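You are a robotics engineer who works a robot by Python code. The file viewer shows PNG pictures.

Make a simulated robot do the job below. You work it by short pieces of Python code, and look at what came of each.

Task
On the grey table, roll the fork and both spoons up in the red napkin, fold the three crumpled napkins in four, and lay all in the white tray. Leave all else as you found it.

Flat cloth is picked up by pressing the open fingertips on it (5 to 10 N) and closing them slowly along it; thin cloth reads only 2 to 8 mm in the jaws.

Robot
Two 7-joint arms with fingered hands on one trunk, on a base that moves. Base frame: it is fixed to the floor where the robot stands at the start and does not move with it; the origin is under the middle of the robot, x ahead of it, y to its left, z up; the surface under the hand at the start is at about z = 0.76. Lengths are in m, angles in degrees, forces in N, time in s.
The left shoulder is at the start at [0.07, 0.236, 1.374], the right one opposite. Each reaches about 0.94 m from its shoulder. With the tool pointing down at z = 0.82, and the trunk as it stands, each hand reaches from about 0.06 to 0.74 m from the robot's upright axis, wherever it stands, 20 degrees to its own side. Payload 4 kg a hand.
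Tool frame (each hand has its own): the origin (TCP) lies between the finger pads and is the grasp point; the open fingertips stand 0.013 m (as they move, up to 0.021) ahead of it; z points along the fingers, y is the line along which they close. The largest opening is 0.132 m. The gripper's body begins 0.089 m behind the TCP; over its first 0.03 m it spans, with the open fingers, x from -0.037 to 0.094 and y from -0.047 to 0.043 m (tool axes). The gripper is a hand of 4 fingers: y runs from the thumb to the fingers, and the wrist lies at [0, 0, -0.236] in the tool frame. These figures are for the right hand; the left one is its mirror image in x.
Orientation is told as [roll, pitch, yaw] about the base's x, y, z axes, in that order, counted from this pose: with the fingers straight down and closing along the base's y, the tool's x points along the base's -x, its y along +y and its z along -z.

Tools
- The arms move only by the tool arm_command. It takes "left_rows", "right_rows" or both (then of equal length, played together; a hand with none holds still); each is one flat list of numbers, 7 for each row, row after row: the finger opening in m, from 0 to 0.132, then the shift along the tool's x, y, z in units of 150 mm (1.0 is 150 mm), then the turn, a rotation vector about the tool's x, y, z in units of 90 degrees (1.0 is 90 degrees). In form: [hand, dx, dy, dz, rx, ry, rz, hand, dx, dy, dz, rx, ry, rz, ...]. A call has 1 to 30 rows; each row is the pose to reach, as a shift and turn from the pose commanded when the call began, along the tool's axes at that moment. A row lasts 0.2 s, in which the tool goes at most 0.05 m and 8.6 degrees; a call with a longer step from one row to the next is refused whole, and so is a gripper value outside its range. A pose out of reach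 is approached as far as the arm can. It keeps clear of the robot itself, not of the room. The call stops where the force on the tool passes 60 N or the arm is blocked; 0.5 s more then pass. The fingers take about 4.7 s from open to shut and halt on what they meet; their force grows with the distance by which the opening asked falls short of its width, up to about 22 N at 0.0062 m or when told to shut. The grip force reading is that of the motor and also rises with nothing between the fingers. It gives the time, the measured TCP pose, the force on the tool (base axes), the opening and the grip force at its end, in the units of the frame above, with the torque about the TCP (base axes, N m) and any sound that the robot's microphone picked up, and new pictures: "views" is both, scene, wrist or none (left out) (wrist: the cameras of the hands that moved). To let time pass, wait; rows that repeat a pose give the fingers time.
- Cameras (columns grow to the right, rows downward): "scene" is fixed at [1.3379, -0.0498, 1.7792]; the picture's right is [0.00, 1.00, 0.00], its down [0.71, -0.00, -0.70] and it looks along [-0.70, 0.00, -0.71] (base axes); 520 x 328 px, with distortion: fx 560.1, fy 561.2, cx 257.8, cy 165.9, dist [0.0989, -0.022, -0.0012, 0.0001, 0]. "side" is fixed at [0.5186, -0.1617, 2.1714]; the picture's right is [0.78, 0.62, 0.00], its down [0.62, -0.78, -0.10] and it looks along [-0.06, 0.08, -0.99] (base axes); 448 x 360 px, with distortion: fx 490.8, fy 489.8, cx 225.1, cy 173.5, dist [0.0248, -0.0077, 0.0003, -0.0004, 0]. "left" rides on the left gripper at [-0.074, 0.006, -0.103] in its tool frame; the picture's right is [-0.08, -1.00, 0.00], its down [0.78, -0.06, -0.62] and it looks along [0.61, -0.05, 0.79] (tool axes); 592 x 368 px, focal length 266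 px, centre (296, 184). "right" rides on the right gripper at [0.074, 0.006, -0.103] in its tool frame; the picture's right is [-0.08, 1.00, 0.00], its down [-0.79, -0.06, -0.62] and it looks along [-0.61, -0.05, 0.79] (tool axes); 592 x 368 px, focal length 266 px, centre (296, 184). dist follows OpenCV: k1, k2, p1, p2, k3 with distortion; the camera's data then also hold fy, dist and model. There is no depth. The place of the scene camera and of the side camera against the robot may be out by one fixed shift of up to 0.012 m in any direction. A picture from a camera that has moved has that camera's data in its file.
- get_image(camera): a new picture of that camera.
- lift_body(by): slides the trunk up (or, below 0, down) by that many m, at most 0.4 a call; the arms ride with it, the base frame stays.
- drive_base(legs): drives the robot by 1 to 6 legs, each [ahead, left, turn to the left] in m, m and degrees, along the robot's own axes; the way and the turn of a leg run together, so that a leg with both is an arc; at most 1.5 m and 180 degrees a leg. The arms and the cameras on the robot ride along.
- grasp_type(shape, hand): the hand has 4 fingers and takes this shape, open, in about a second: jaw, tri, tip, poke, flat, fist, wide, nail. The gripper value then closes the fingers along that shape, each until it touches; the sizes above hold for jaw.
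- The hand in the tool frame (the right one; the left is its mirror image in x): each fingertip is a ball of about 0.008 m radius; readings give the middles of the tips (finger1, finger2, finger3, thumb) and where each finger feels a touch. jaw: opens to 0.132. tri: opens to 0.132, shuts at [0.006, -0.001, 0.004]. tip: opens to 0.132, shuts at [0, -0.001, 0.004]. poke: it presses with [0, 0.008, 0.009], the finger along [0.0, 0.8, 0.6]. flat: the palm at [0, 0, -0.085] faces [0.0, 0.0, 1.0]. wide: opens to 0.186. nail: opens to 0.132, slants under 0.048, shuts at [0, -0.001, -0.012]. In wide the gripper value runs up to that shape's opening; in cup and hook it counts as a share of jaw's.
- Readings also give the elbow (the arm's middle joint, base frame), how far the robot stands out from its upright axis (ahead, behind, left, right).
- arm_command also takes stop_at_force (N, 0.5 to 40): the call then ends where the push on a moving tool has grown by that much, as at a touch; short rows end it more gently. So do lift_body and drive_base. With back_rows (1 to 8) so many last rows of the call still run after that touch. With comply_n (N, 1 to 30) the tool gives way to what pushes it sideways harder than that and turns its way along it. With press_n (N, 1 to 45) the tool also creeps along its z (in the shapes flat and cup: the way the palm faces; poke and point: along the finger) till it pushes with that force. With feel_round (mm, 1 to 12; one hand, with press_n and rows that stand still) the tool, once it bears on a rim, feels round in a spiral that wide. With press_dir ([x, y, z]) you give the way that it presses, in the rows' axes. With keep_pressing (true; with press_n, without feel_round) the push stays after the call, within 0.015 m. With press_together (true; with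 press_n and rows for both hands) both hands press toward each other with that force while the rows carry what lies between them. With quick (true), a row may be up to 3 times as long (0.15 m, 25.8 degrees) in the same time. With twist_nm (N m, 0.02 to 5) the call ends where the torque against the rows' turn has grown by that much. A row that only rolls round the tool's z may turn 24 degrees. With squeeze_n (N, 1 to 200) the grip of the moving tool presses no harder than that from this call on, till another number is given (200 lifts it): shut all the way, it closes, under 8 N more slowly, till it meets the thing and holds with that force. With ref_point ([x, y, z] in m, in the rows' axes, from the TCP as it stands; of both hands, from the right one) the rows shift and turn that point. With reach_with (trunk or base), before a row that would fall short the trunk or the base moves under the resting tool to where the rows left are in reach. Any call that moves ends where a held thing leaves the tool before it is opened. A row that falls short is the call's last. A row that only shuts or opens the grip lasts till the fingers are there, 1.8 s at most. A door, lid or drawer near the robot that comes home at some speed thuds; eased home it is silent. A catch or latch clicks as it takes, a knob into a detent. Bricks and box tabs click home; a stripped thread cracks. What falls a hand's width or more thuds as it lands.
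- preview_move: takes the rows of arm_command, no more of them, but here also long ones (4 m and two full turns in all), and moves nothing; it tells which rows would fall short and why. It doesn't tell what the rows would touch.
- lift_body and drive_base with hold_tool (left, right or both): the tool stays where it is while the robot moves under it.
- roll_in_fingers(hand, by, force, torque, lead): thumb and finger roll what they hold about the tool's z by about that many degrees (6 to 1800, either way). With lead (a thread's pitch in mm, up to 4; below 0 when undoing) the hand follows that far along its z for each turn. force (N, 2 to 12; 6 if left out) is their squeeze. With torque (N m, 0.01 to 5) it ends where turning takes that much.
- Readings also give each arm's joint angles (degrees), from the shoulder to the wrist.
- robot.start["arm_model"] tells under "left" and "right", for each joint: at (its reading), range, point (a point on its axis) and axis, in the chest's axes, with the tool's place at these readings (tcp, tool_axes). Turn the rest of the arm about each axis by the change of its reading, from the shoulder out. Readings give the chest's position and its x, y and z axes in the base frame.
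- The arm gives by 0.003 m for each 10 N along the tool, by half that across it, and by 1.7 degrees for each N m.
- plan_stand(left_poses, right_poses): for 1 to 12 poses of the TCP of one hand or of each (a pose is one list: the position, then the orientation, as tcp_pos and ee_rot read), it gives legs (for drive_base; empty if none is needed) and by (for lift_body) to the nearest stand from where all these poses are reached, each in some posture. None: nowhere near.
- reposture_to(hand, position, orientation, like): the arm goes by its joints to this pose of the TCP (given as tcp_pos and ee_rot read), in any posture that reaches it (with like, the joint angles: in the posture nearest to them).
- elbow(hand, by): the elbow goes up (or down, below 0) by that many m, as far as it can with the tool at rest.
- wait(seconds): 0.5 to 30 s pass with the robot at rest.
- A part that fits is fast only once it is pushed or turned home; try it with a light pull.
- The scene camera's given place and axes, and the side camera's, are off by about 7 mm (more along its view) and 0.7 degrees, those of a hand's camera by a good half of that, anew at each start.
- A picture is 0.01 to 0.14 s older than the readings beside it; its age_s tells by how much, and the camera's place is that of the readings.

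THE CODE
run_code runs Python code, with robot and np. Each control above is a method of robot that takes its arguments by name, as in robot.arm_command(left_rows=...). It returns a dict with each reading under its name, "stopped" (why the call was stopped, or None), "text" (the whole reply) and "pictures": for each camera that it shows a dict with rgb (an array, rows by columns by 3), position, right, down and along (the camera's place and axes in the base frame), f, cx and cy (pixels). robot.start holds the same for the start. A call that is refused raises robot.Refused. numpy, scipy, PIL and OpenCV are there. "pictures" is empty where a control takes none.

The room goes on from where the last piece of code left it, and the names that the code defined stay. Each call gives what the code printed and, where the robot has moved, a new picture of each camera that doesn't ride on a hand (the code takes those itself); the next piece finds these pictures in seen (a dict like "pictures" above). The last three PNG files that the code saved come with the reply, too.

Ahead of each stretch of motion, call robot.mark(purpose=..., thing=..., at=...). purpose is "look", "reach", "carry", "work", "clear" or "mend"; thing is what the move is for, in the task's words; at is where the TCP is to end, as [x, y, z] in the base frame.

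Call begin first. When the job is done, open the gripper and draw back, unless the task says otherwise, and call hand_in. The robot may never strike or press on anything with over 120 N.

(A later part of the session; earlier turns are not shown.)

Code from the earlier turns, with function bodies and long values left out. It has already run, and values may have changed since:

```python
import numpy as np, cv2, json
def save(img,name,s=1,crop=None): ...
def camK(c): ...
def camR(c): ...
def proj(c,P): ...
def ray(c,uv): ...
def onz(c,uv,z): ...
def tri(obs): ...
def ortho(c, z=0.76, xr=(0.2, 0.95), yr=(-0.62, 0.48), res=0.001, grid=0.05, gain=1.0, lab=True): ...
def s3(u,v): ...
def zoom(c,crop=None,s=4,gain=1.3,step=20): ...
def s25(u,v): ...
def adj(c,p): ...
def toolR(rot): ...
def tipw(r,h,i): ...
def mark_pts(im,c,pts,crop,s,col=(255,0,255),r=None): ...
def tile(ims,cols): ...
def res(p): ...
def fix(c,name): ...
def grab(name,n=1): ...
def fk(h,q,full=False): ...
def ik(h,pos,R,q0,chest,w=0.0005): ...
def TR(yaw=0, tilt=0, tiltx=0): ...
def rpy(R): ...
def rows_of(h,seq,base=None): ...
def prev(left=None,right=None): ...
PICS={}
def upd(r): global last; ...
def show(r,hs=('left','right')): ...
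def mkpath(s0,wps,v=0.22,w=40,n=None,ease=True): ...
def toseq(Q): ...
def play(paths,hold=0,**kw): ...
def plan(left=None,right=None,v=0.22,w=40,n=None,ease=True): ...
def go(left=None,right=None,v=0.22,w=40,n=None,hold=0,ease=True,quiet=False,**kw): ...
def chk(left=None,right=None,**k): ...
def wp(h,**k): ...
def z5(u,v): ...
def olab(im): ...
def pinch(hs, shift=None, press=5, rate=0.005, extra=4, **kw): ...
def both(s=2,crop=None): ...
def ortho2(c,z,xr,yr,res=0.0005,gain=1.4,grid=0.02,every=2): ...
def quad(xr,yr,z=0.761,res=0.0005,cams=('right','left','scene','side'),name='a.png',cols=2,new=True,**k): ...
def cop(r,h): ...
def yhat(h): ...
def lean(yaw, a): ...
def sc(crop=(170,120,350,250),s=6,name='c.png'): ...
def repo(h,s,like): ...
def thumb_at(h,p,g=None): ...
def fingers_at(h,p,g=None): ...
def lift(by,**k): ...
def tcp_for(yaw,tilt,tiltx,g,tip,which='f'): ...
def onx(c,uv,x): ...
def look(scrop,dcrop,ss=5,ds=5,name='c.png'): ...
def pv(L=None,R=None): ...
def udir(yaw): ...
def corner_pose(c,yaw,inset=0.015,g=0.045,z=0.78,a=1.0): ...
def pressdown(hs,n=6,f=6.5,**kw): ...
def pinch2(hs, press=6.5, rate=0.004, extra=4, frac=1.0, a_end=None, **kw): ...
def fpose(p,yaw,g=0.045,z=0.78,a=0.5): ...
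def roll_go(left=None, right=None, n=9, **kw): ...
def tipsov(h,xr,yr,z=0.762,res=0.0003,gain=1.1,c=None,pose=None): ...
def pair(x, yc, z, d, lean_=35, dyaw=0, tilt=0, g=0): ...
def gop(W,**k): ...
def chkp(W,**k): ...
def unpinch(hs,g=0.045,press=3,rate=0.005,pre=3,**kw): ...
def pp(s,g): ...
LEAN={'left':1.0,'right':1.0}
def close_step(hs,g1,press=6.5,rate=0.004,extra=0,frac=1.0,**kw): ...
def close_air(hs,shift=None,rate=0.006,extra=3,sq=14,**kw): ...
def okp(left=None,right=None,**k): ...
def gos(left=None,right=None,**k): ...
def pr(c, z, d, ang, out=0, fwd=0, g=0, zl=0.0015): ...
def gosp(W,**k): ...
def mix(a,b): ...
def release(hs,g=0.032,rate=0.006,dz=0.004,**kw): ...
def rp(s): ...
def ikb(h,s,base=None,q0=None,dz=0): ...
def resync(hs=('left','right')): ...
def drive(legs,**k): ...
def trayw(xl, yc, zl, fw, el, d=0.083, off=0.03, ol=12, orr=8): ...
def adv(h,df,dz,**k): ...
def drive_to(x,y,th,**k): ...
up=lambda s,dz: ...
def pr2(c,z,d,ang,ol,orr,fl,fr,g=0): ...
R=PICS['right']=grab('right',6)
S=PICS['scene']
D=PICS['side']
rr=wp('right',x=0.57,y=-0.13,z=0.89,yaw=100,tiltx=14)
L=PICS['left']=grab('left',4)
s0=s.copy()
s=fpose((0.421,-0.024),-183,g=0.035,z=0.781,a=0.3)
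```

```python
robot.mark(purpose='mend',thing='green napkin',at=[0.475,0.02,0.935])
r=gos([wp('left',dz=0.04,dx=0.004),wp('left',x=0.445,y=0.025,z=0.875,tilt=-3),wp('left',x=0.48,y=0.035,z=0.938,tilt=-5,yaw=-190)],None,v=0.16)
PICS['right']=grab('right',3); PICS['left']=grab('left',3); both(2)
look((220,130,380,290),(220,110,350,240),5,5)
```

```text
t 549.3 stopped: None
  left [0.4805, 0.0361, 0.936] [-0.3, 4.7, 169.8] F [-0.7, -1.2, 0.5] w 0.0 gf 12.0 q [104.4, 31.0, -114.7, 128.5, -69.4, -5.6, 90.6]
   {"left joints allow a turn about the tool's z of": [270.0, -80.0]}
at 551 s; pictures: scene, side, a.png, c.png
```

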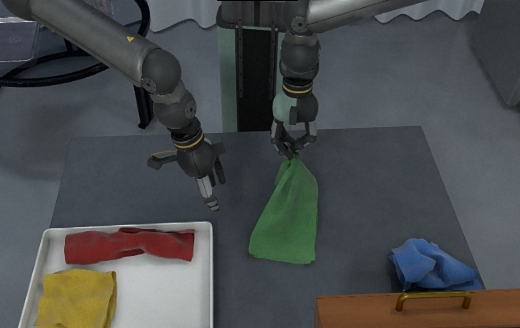

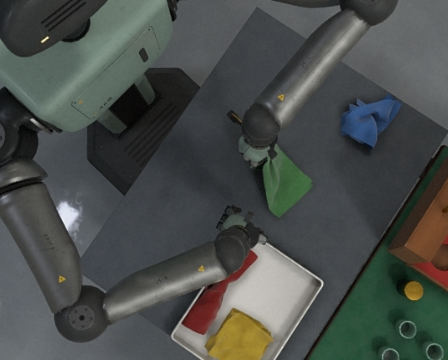

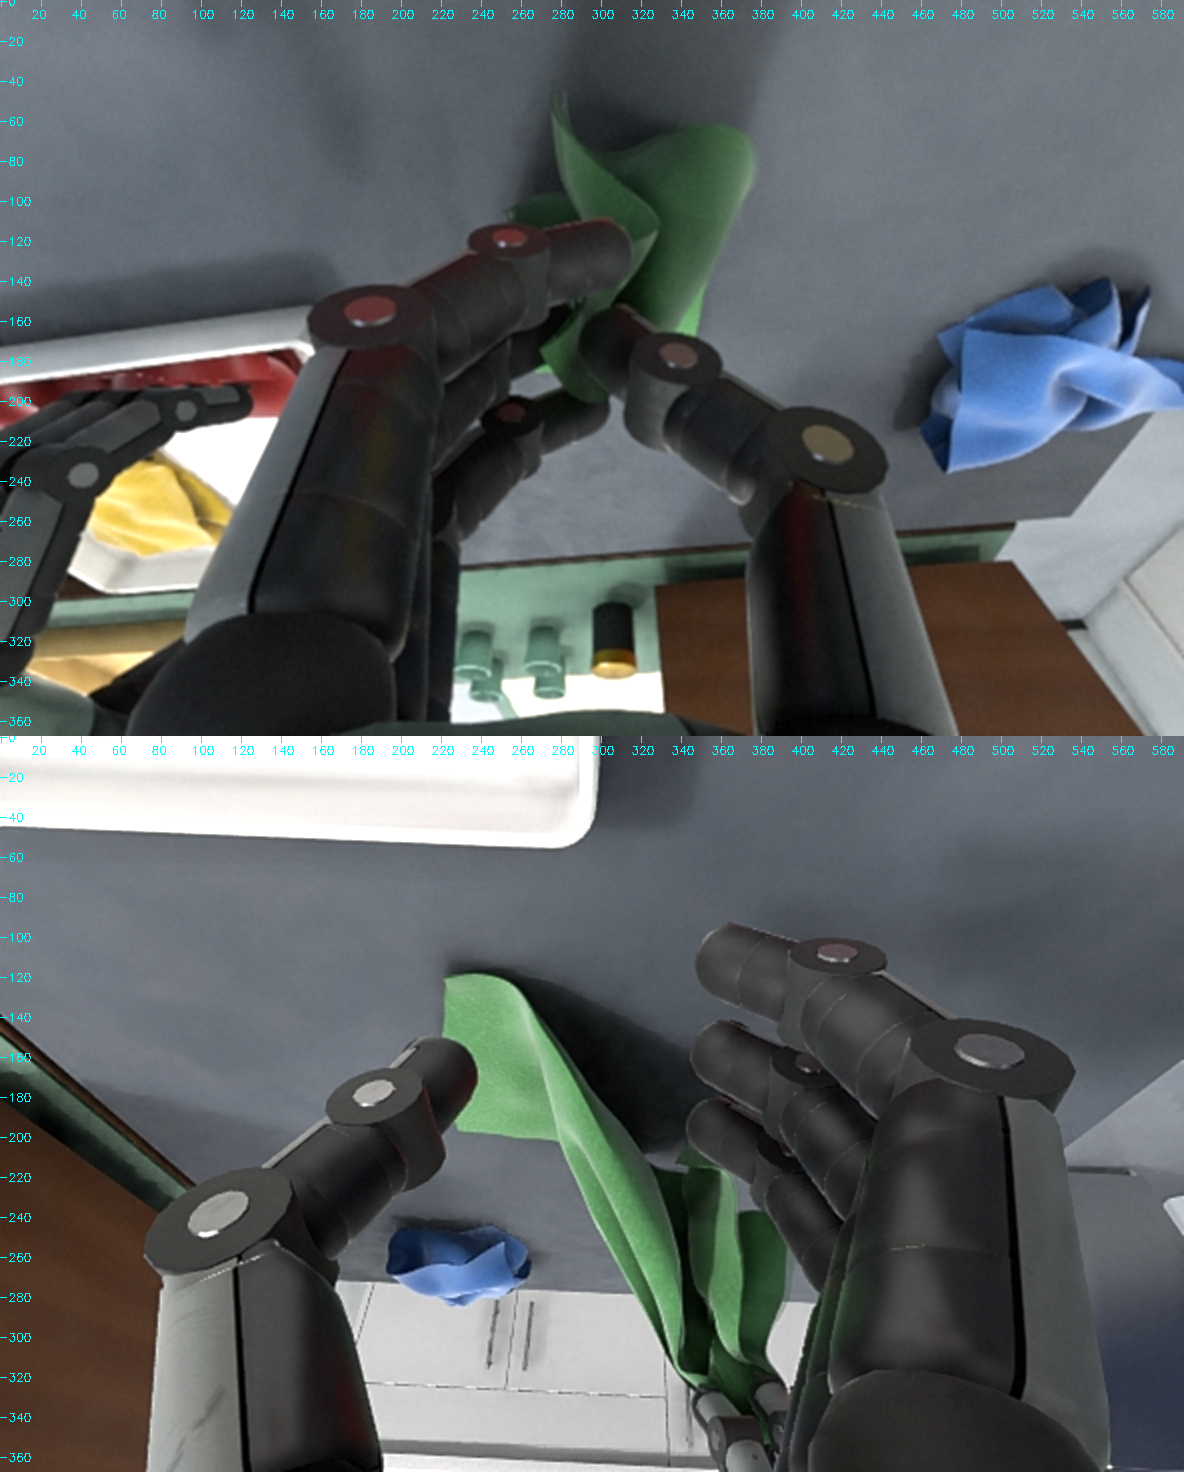

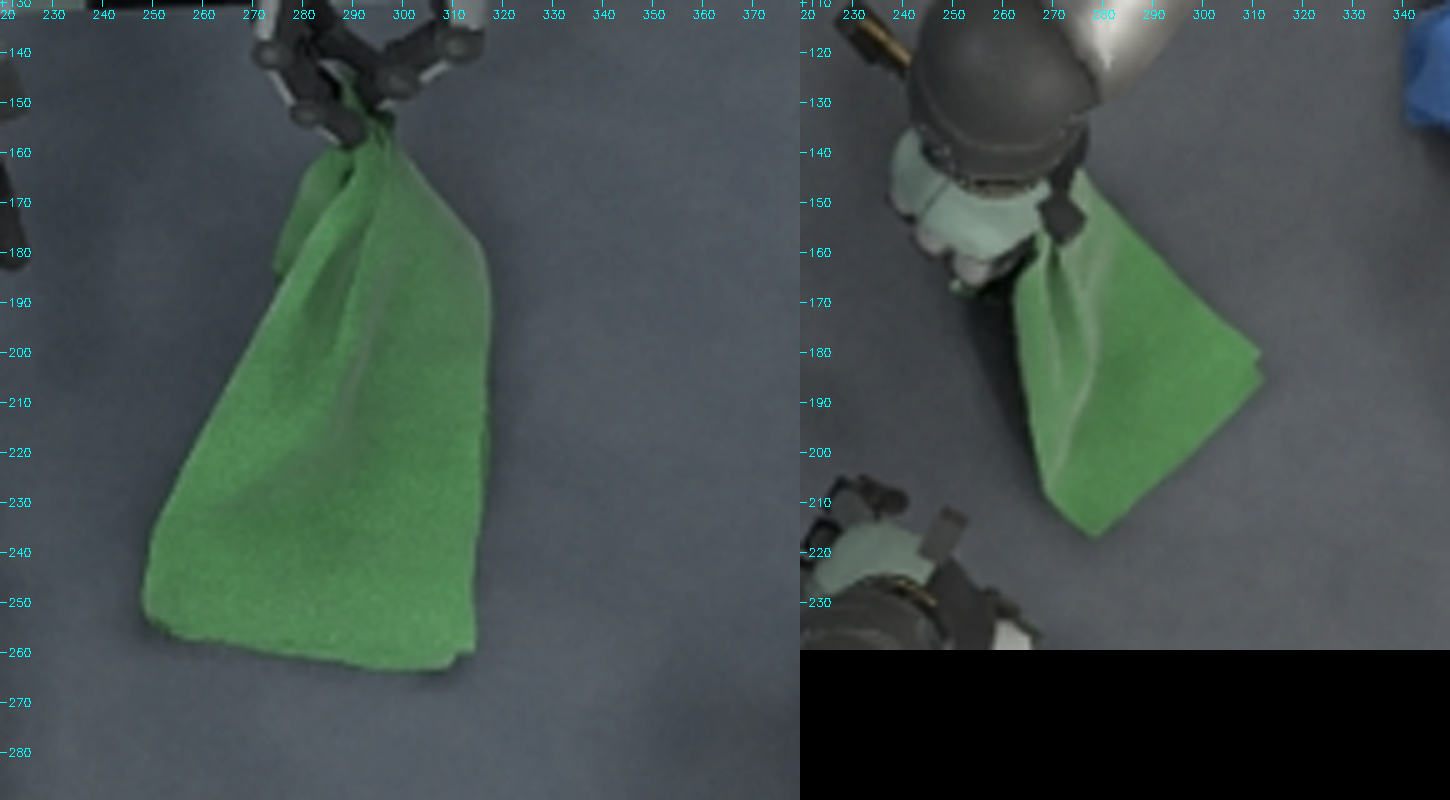

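```python
L=PICS['left']=grab('left',8); R=PICS['right']=grab('right',8); S=PICS['scene']; D=PICS['side']
def gam(c,g=0.65,k=1.3): return (np.clip(c['rgb']/255.*k,0,1)**g*255).astype(np.uint8)
save(tile([zoom(gam(L),(235,30,395,180),6,1,10),zoom(gam(R),(300,185,420,335),6,1,10)],2),'a.png')
```

```text
at 551 s; pictures: a.png
```

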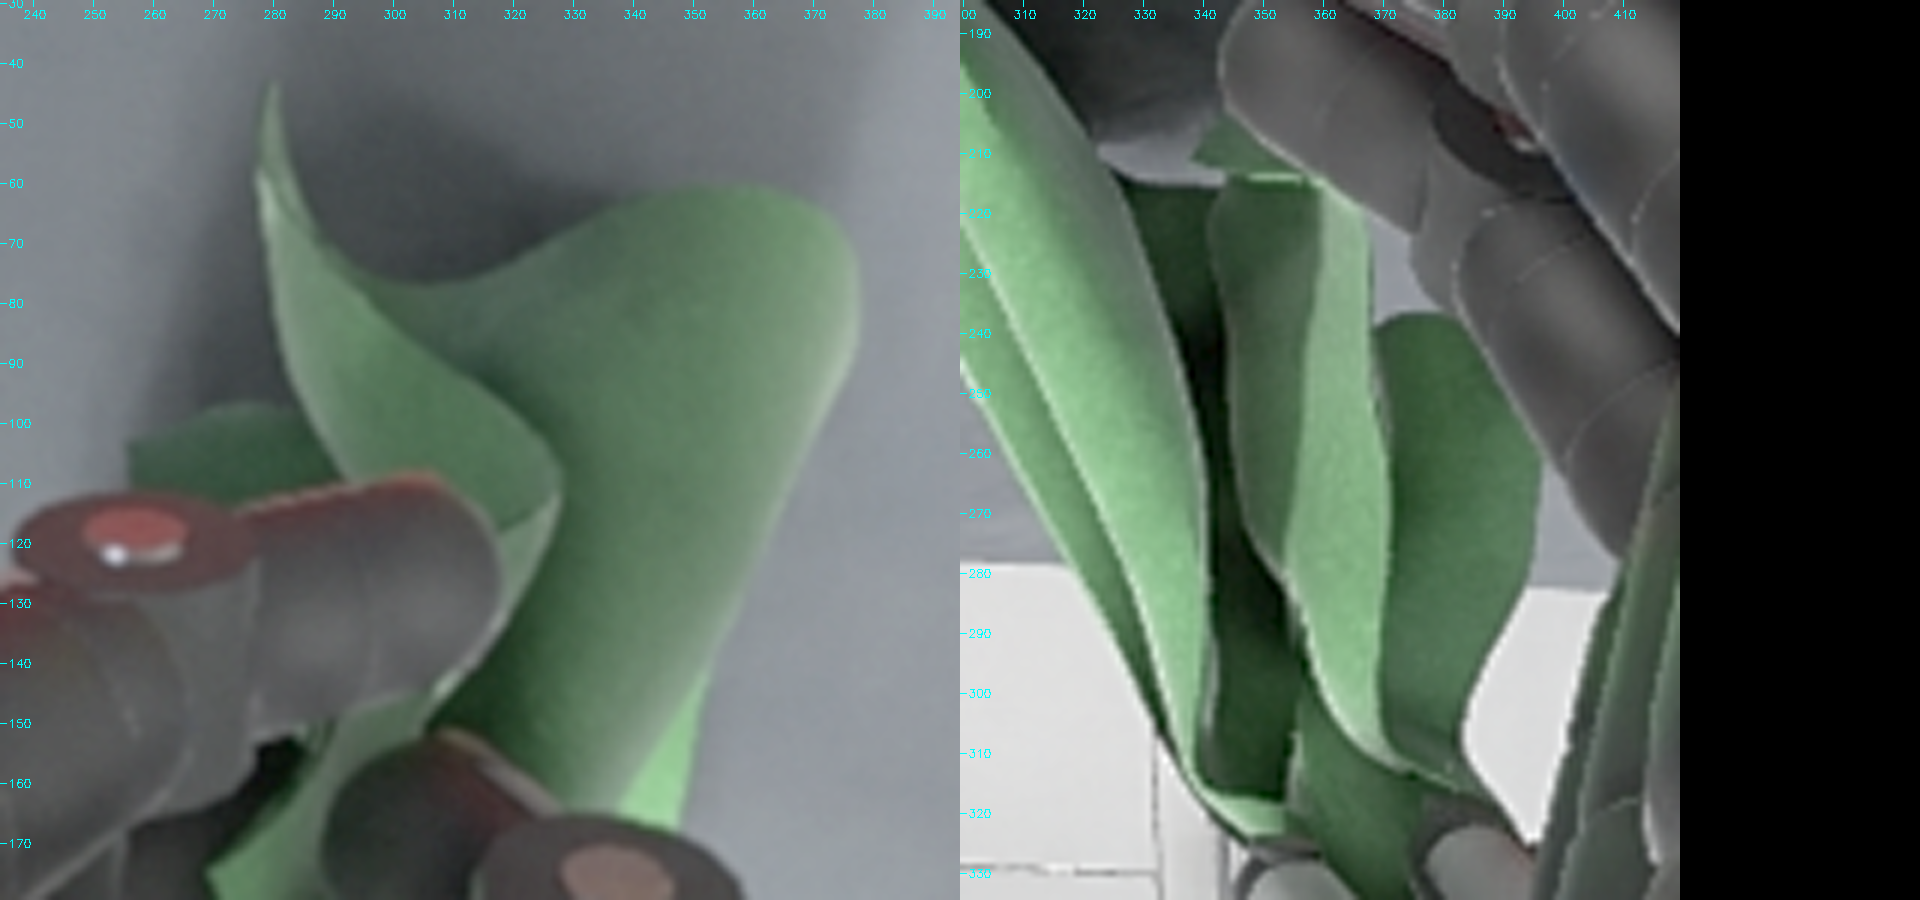

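```python
for o in [[(L,(256,103)),(R,(338,211))],[(L,(256,103)),(S,(275,183))],[(R,(338,211)),(S,(275,183))],[(R,(360,214)),(S,(275,183))],[(R,(338,211)),(D,(251,167))],[(R,(360,214)),(D,(251,167))],[(L,(256,103)),(D,(251,167))],[(L,(280,43)),(R,(380,237))],[(L,(280,43)),(R,(365,213))],[(L,(370,70)),(S,(317,183))],[(L,(275,97)),(R,(345,204))]]:
    p,e=tri(o); print(p.round(3),np.round(e,4))
save(tile([zoom(gam(S),(262,145,325,205),12,1.2,5),zoom(gam(D),(238,140,290,190),12,1.2,5)],2),'a.png')
```

```text
[0.508 0.003 0.817] [0.0093 0.0093]
[0.49  0.002 0.836] [0.0011 0.0011]
[ 0.509 -0.003  0.838] [0.0137 0.0137]
[0.491 0.    0.83 ] [0.0052 0.0052]
[0.5   0.006 0.818] [0.0152 0.0152]
[0.489 0.003 0.823] [0.004 0.004]
[0.487 0.002 0.839] [0.0022 0.0022]
[0.457 0.031 0.831] [0.0072 0.0072]
[0.468 0.03  0.8  ] [0.0101 0.0101]
[0.478 0.095 0.824] [0.0023 0.0023]
[0.503 0.015 0.803] [0.002 0.002]
at 551 s; pictures: a.png
```

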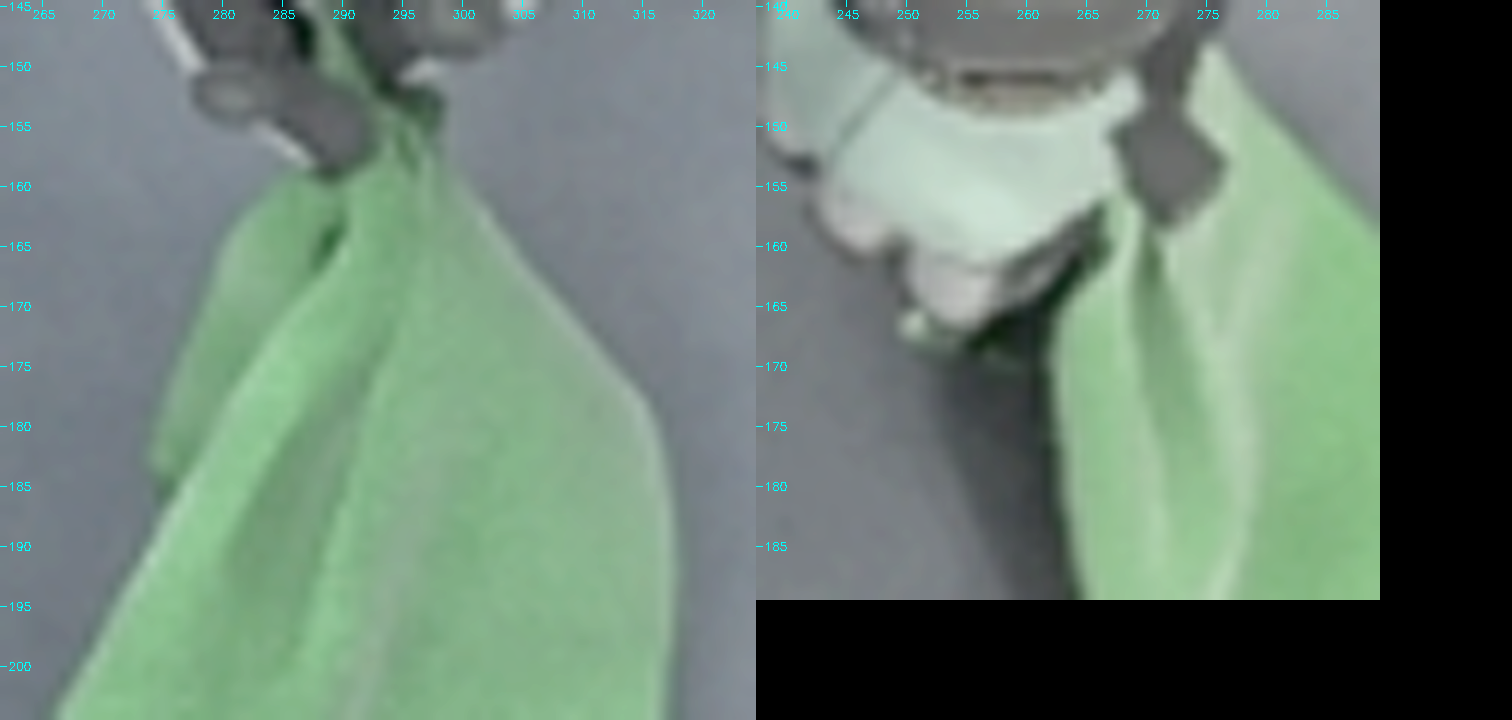

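```python
s=fpose((0.620,-0.066),160,g=0.036,z=0.815,a=0.5)
robot.mark(purpose='mend',thing='green napkin',at=[float(v) for v in s[:3]])
l1=wp('left',dx=0.006,dz=-0.014,dy=-0.012)
r=gos([l1,l1],[wp('right',x=0.61,y=-0.09,z=0.865,yaw=130,tiltx=6,g=0.042),s],v=0.14)
R=PICS['right']=grab('right',4)
s0=s.copy(); s0[2]=0.78
save(tile([tipsov('right',(0.54,0.72),(-0.11,0.07),pose=s0,z=0.768,res=0.00025),zoom(R,(130,20,430,260),3,1.2)],2),'a.png')
```

```text
t 554.1 stopped: None
  left [0.4856, 0.0234, 0.924] [-0.4, 5.1, 170.3] F [-0.5, -1.3, 0.0] w 0.0 gf 12.5 q [102.5, 28.4, -114.8, 126.0, -68.9, -7.2, 91.2]
  right [0.629, -0.0423, 0.8143] [0.5, 0.0, 159.8] F [-0.2, 1.0, -0.1] w 0.037 gf 0.1 q [86.4, -11.3, -121.6, 55.5, -62.2, 13.7, -94.6]
   {"left joints allow a turn about the tool's z of": [270.0, -80.0], "right joints allow a turn about the tool's z of": [290.0, -100.0]}
at 554 s; pictures: scene, side, a.png
```

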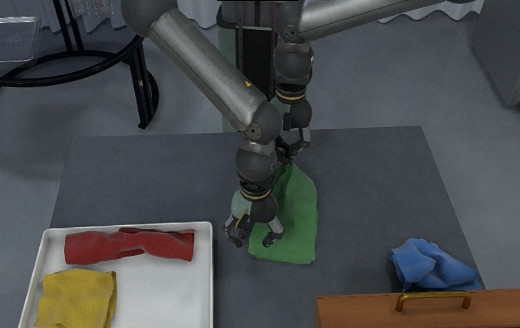

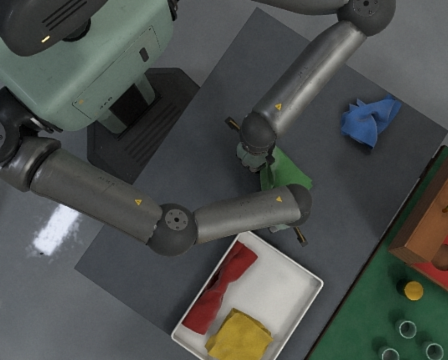

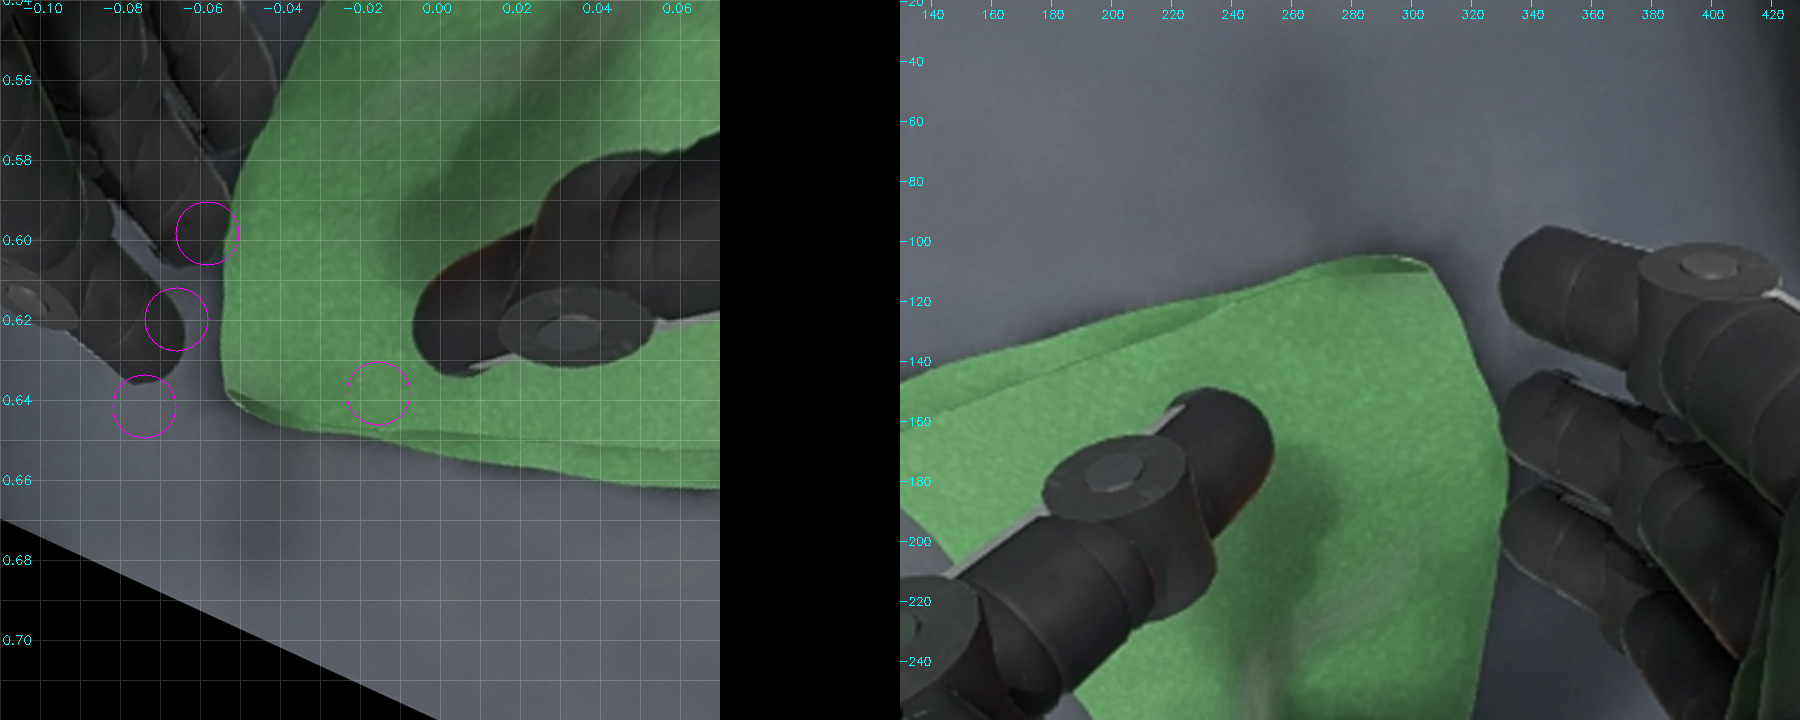

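```python
s=fpose((0.623,-0.065),178,g=0.034,z=0.780,a=0.3)
r=gos(None,[s],v=0.1)
r=pressdown(['right'],4,6)
LEAN['right']=0.6
r=close_step(['right'],0.0,press=6,extra=4)
R=PICS['right']=grab('right',3); save(zoom(R,(160,40,440,300),4,1.2),'a.png')
```

```text
t 555.6 stopped: None
  right [0.6231, -0.0395, 0.7804] [0.4, -0.3, 178.2] F [-0.4, 0.7, 0.4] w 0.0328 gf 0.0 q [81.9, -12.7, -122.4, 51.1, -60.9, 12.0, -115.0]
   {"right joints allow a turn about the tool's z of": [350.0, -70.0]}
t 556.7 stopped: None
  right [0.6236, -0.039, 0.7743] [0.2, 0.2, 178.1] F [0.5, 1.0, 3.1] w 0.033 gf 0.0 q [81.1, -12.9, -122.9, 50.6, -60.1, 11.5, -115.0]
   {'left_mean force': [-0.61, -1.32, 0.42], 'right_mean force': [-0.17, 0.78, 1.15], "right joints allow a turn about the tool's z of": [350.0, -70.0]}
right z 0.7721 w 0.0078 gf 12.1 F [ 0.3 -0.9  6.1] Fy_tool 0.9 cop [0.008 0.039] touch [False, True, False, False] tipz [0.0029, 0.0046, 0.0024, 0.0002]
None []
at 560 s; pictures: scene, side, a.png
```

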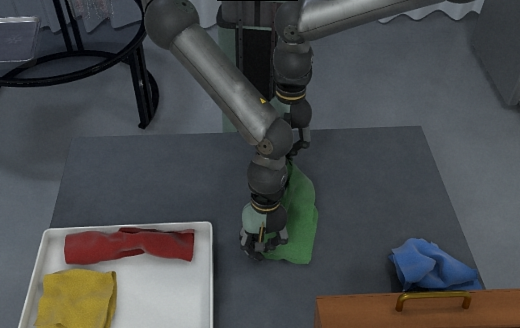

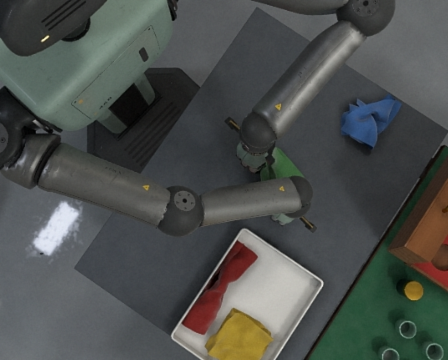

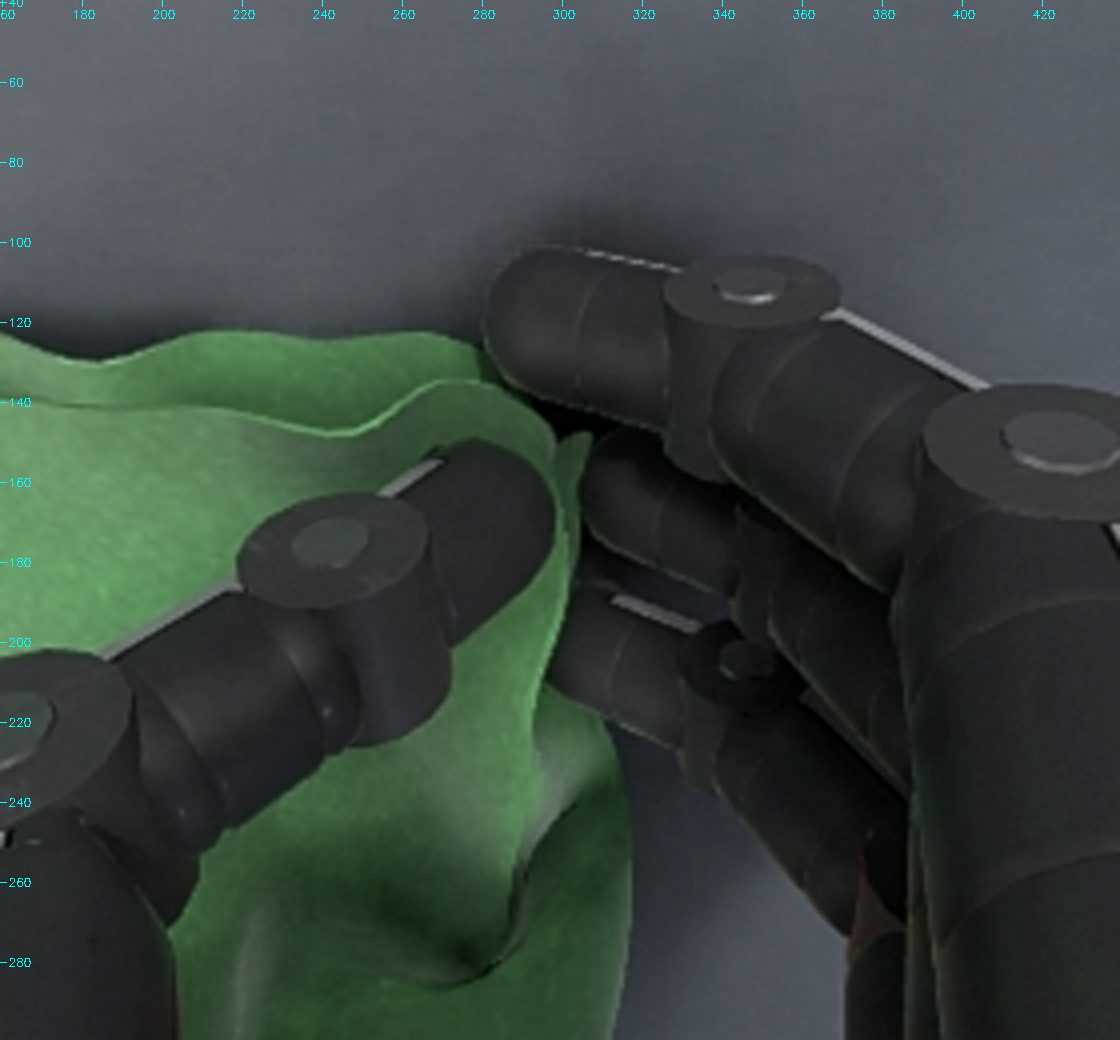

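```python
robot.mark(purpose='mend',thing='green napkin',at=[0.54,0.10,0.915])
Wf=pr2((0.54,0.105),0.915,0.238,174,0,3,0,15)
W=[[wp('left',dx=-0.008,dy=0.008),wp('right',dz=0.04,dx=0.008,dy=0.008,tiltx=3)],[wp('left',x=0.445,y=0.075,z=0.922,tilt=-2),wp('right',x=0.655,y=0.045,z=0.875,yaw=175,tiltx=10)],Wf]
r=gosp(W,v=0.13)
PICS['right']=grab('right',2); PICS['left']=grab('left',2); both(2)
look((240,130,400,290),(230,100,360,230),5,5)
```

```text
t 562.3 stopped: None
  left [0.422, 0.1178, 0.9163] [0.0, 0.0, 174.1] F [-0.4, -1.6, 0.4] w 0.0 gf 12.4 q [103.5, 45.2, -119.7, 139.0, -69.7, -8.6, 89.9]
  right [0.659, 0.0923, 0.9133] [-15.4, -3.1, 174.8] F [0.5, 0.8, 0.1] w 0.001 gf 11.9 q [89.9, -21.9, -114.0, 37.0, -61.2, 28.4, -113.4]
   {"left joints allow a turn about the tool's z of": [260.0, -80.0], "right joints allow a turn about the tool's z of": [290.0, -90.0]}
at 564 s; pictures: scene, side, a.png, c.png
```

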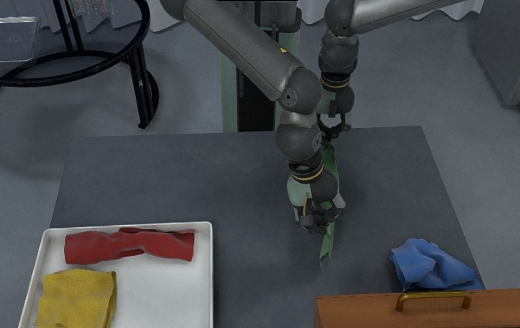

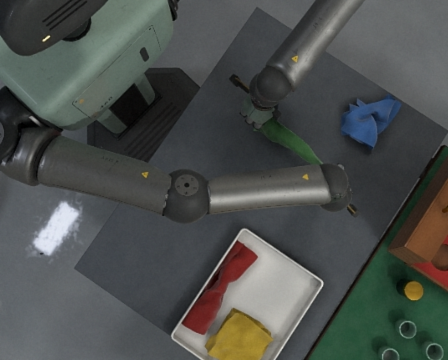

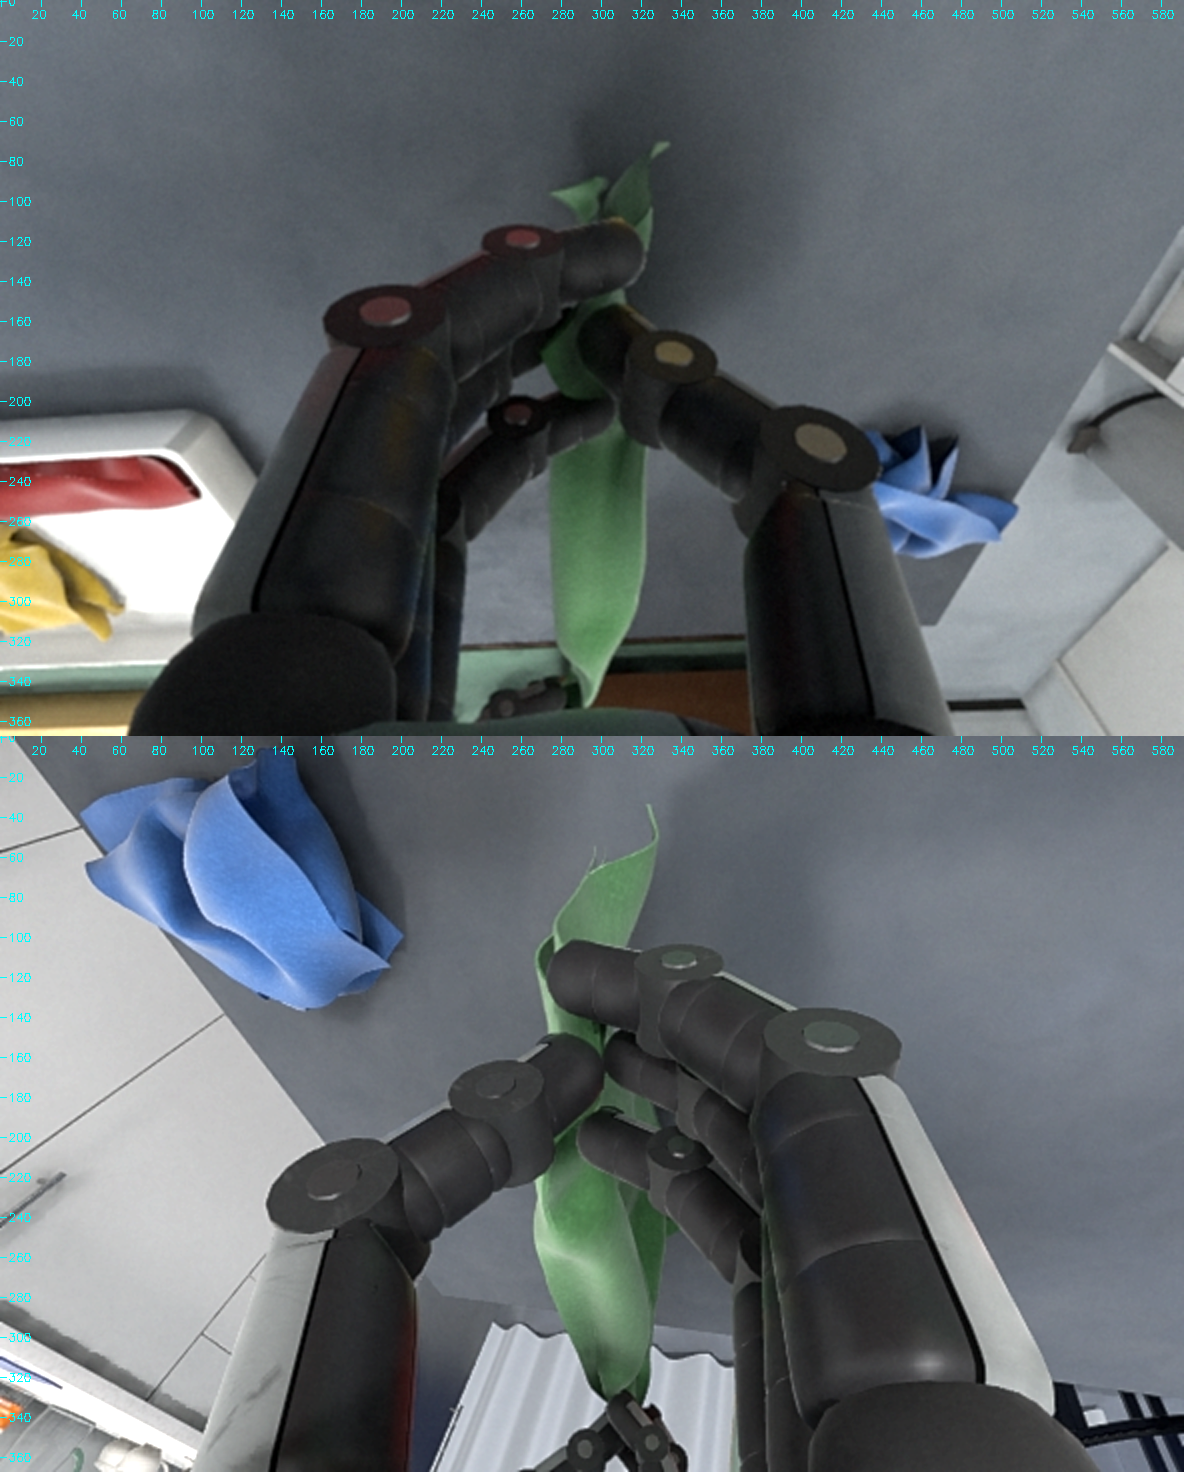

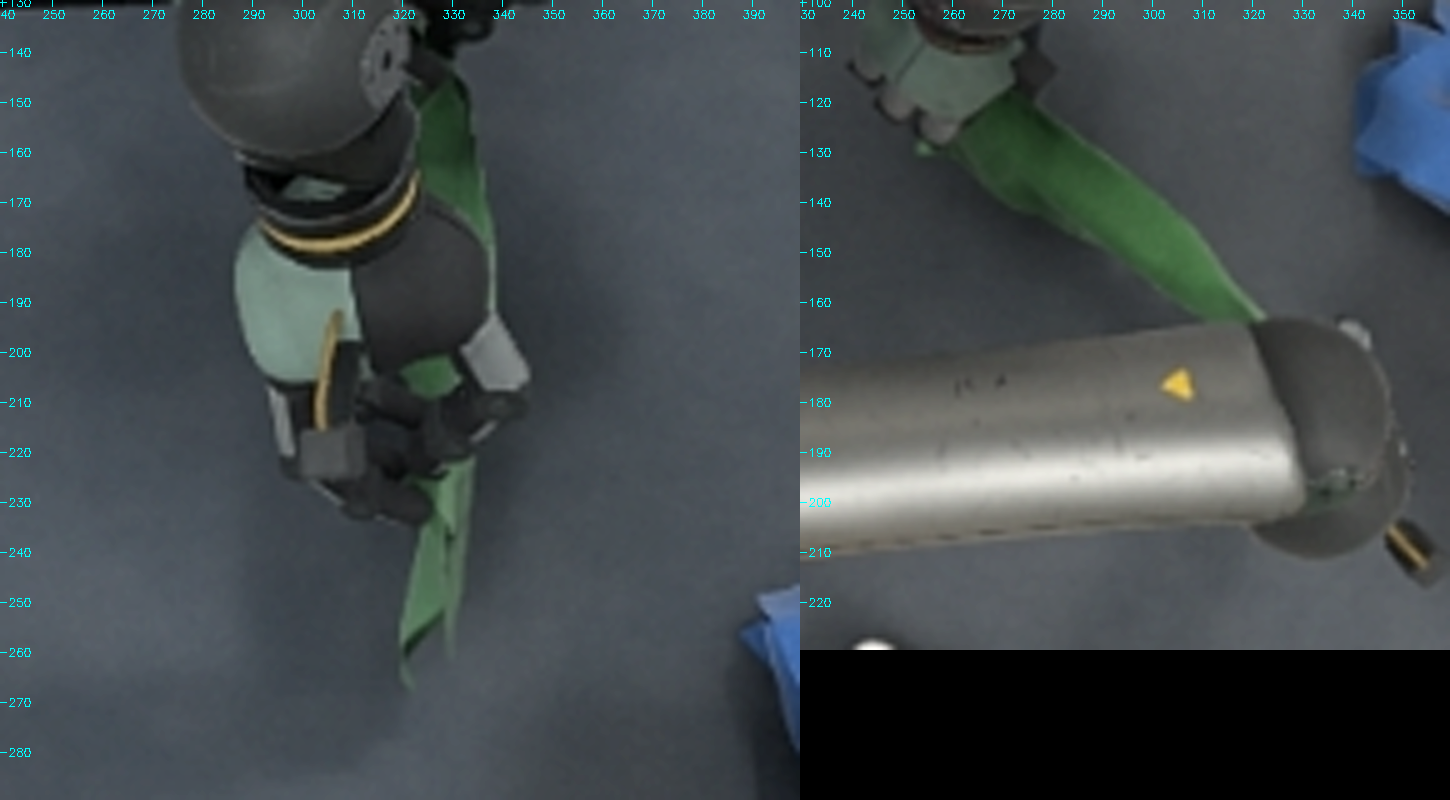

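```python
L=PICS['left']=grab('left',8); R=PICS['right']=grab('right',4); S=PICS['scene']; D=PICS['side']=grab('side',6)
save(tile([zoom(gam(L),(260,55,350,130),10,1,10),zoom(gam(D),(240,110,300,160),12,1.2,5)],2),'a.png')
for o in [[(L,(275,96)),(D,(253.5,129))],[(L,(302,88)),(D,(253.5,129))],[(R,(324,34)),(S,(321,267))],[(R,(297,55)),(S,(329,261))],[(L,(275,96)),(R,(338,248))]]:
    p,e=tri(o); print(p.round(3),np.round(e,4))
for px in [(333,71),(302,88),(275,96)]: print(px,[onz(L,px,z)[0].round(3).tolist() for z in (0.78,0.80,0.82)])
```

```text
[0.426 0.097 0.797] [0.0024 0.0024]
[0.427 0.112 0.765] [0.0116 0.0116]
[0.696 0.092 0.812] [0.0014 0.0014]
[0.689 0.108 0.824] [0.0021 0.0021]
[0.43  0.104 0.791] [0.0051 0.0051]
(333, 71) [[0.413, 0.149, 0.78], [0.408, 0.147, 0.8], [0.402, 0.144, 0.82]]
(302, 88) [[0.427, 0.123, 0.78], [0.42, 0.122, 0.8], [0.414, 0.122, 0.82]]
(275, 96) [[0.433, 0.098, 0.78], [0.426, 0.1, 0.8], [0.419, 0.102, 0.82]]
at 564 s; pictures: a.png
```

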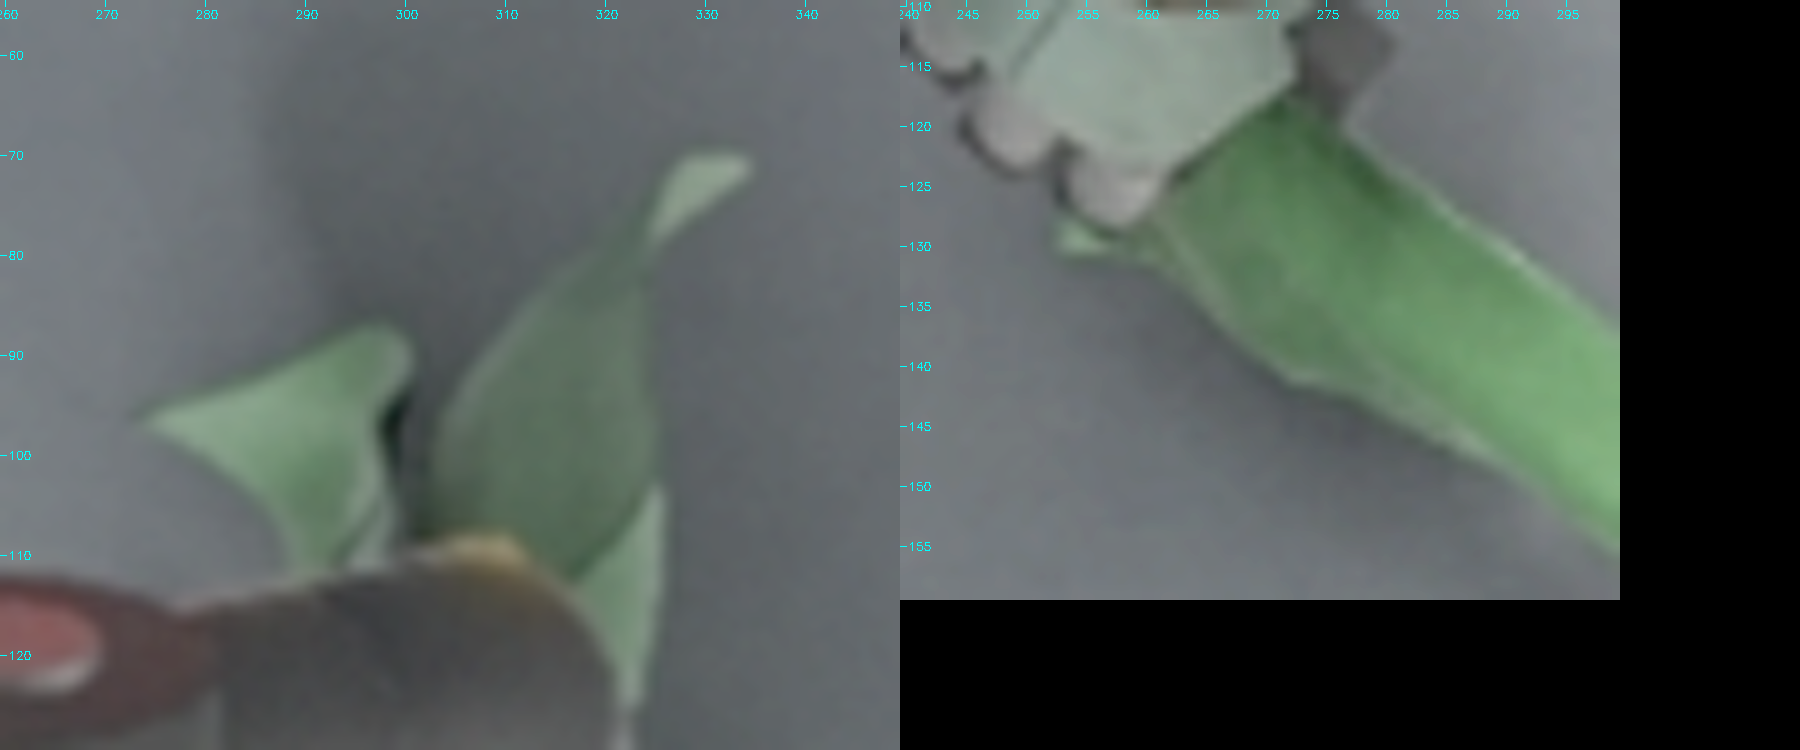

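```python
robot.mark(purpose='work',thing='green napkin',at=[0.545,-0.03,0.785])
W=[pr2((0.54,y),z,0.24,174,0,2,fl,fr) for y,z,fl,fr in [(0.135,0.905,0,24),(0.118,0.886,2,24),(0.07,0.864,7,24),(0.03,0.835,11,24),(-0.005,0.805,14,22),(-0.028,0.785,14,20)]]
r=gosp(W,v=0.10)
PICS['right']=grab('right',2); PICS['left']=grab('left',2); both(2)
quad((0.34,0.74),(-0.14,0.22),res=0.0006,cams=('scene','side'),name='b.png')
```

```text
t 567.9 stopped: None
  left [0.4209, -0.0154, 0.7862] [-13.8, 0.0, 173.9] F [-0.4, -1.4, 0.6] w 0.0 gf 11.8 q [86.4, 1.8, -124.8, 106.9, -70.9, -10.1, 105.1]
  right [0.6582, -0.0408, 0.7847] [-20.0, -1.8, 174.1] F [-0.1, 1.0, 0.4] w 0.0 gf 11.6 q [78.6, 1.5, -113.6, 55.1, -47.6, 15.7, -120.2]
   {"left joints allow a turn about the tool's z of": [280.0, -70.0], "right joints allow a turn about the tool's z of": [360.0, -80.0]}
at 568 s; pictures: scene, side, a.png, b.png
```

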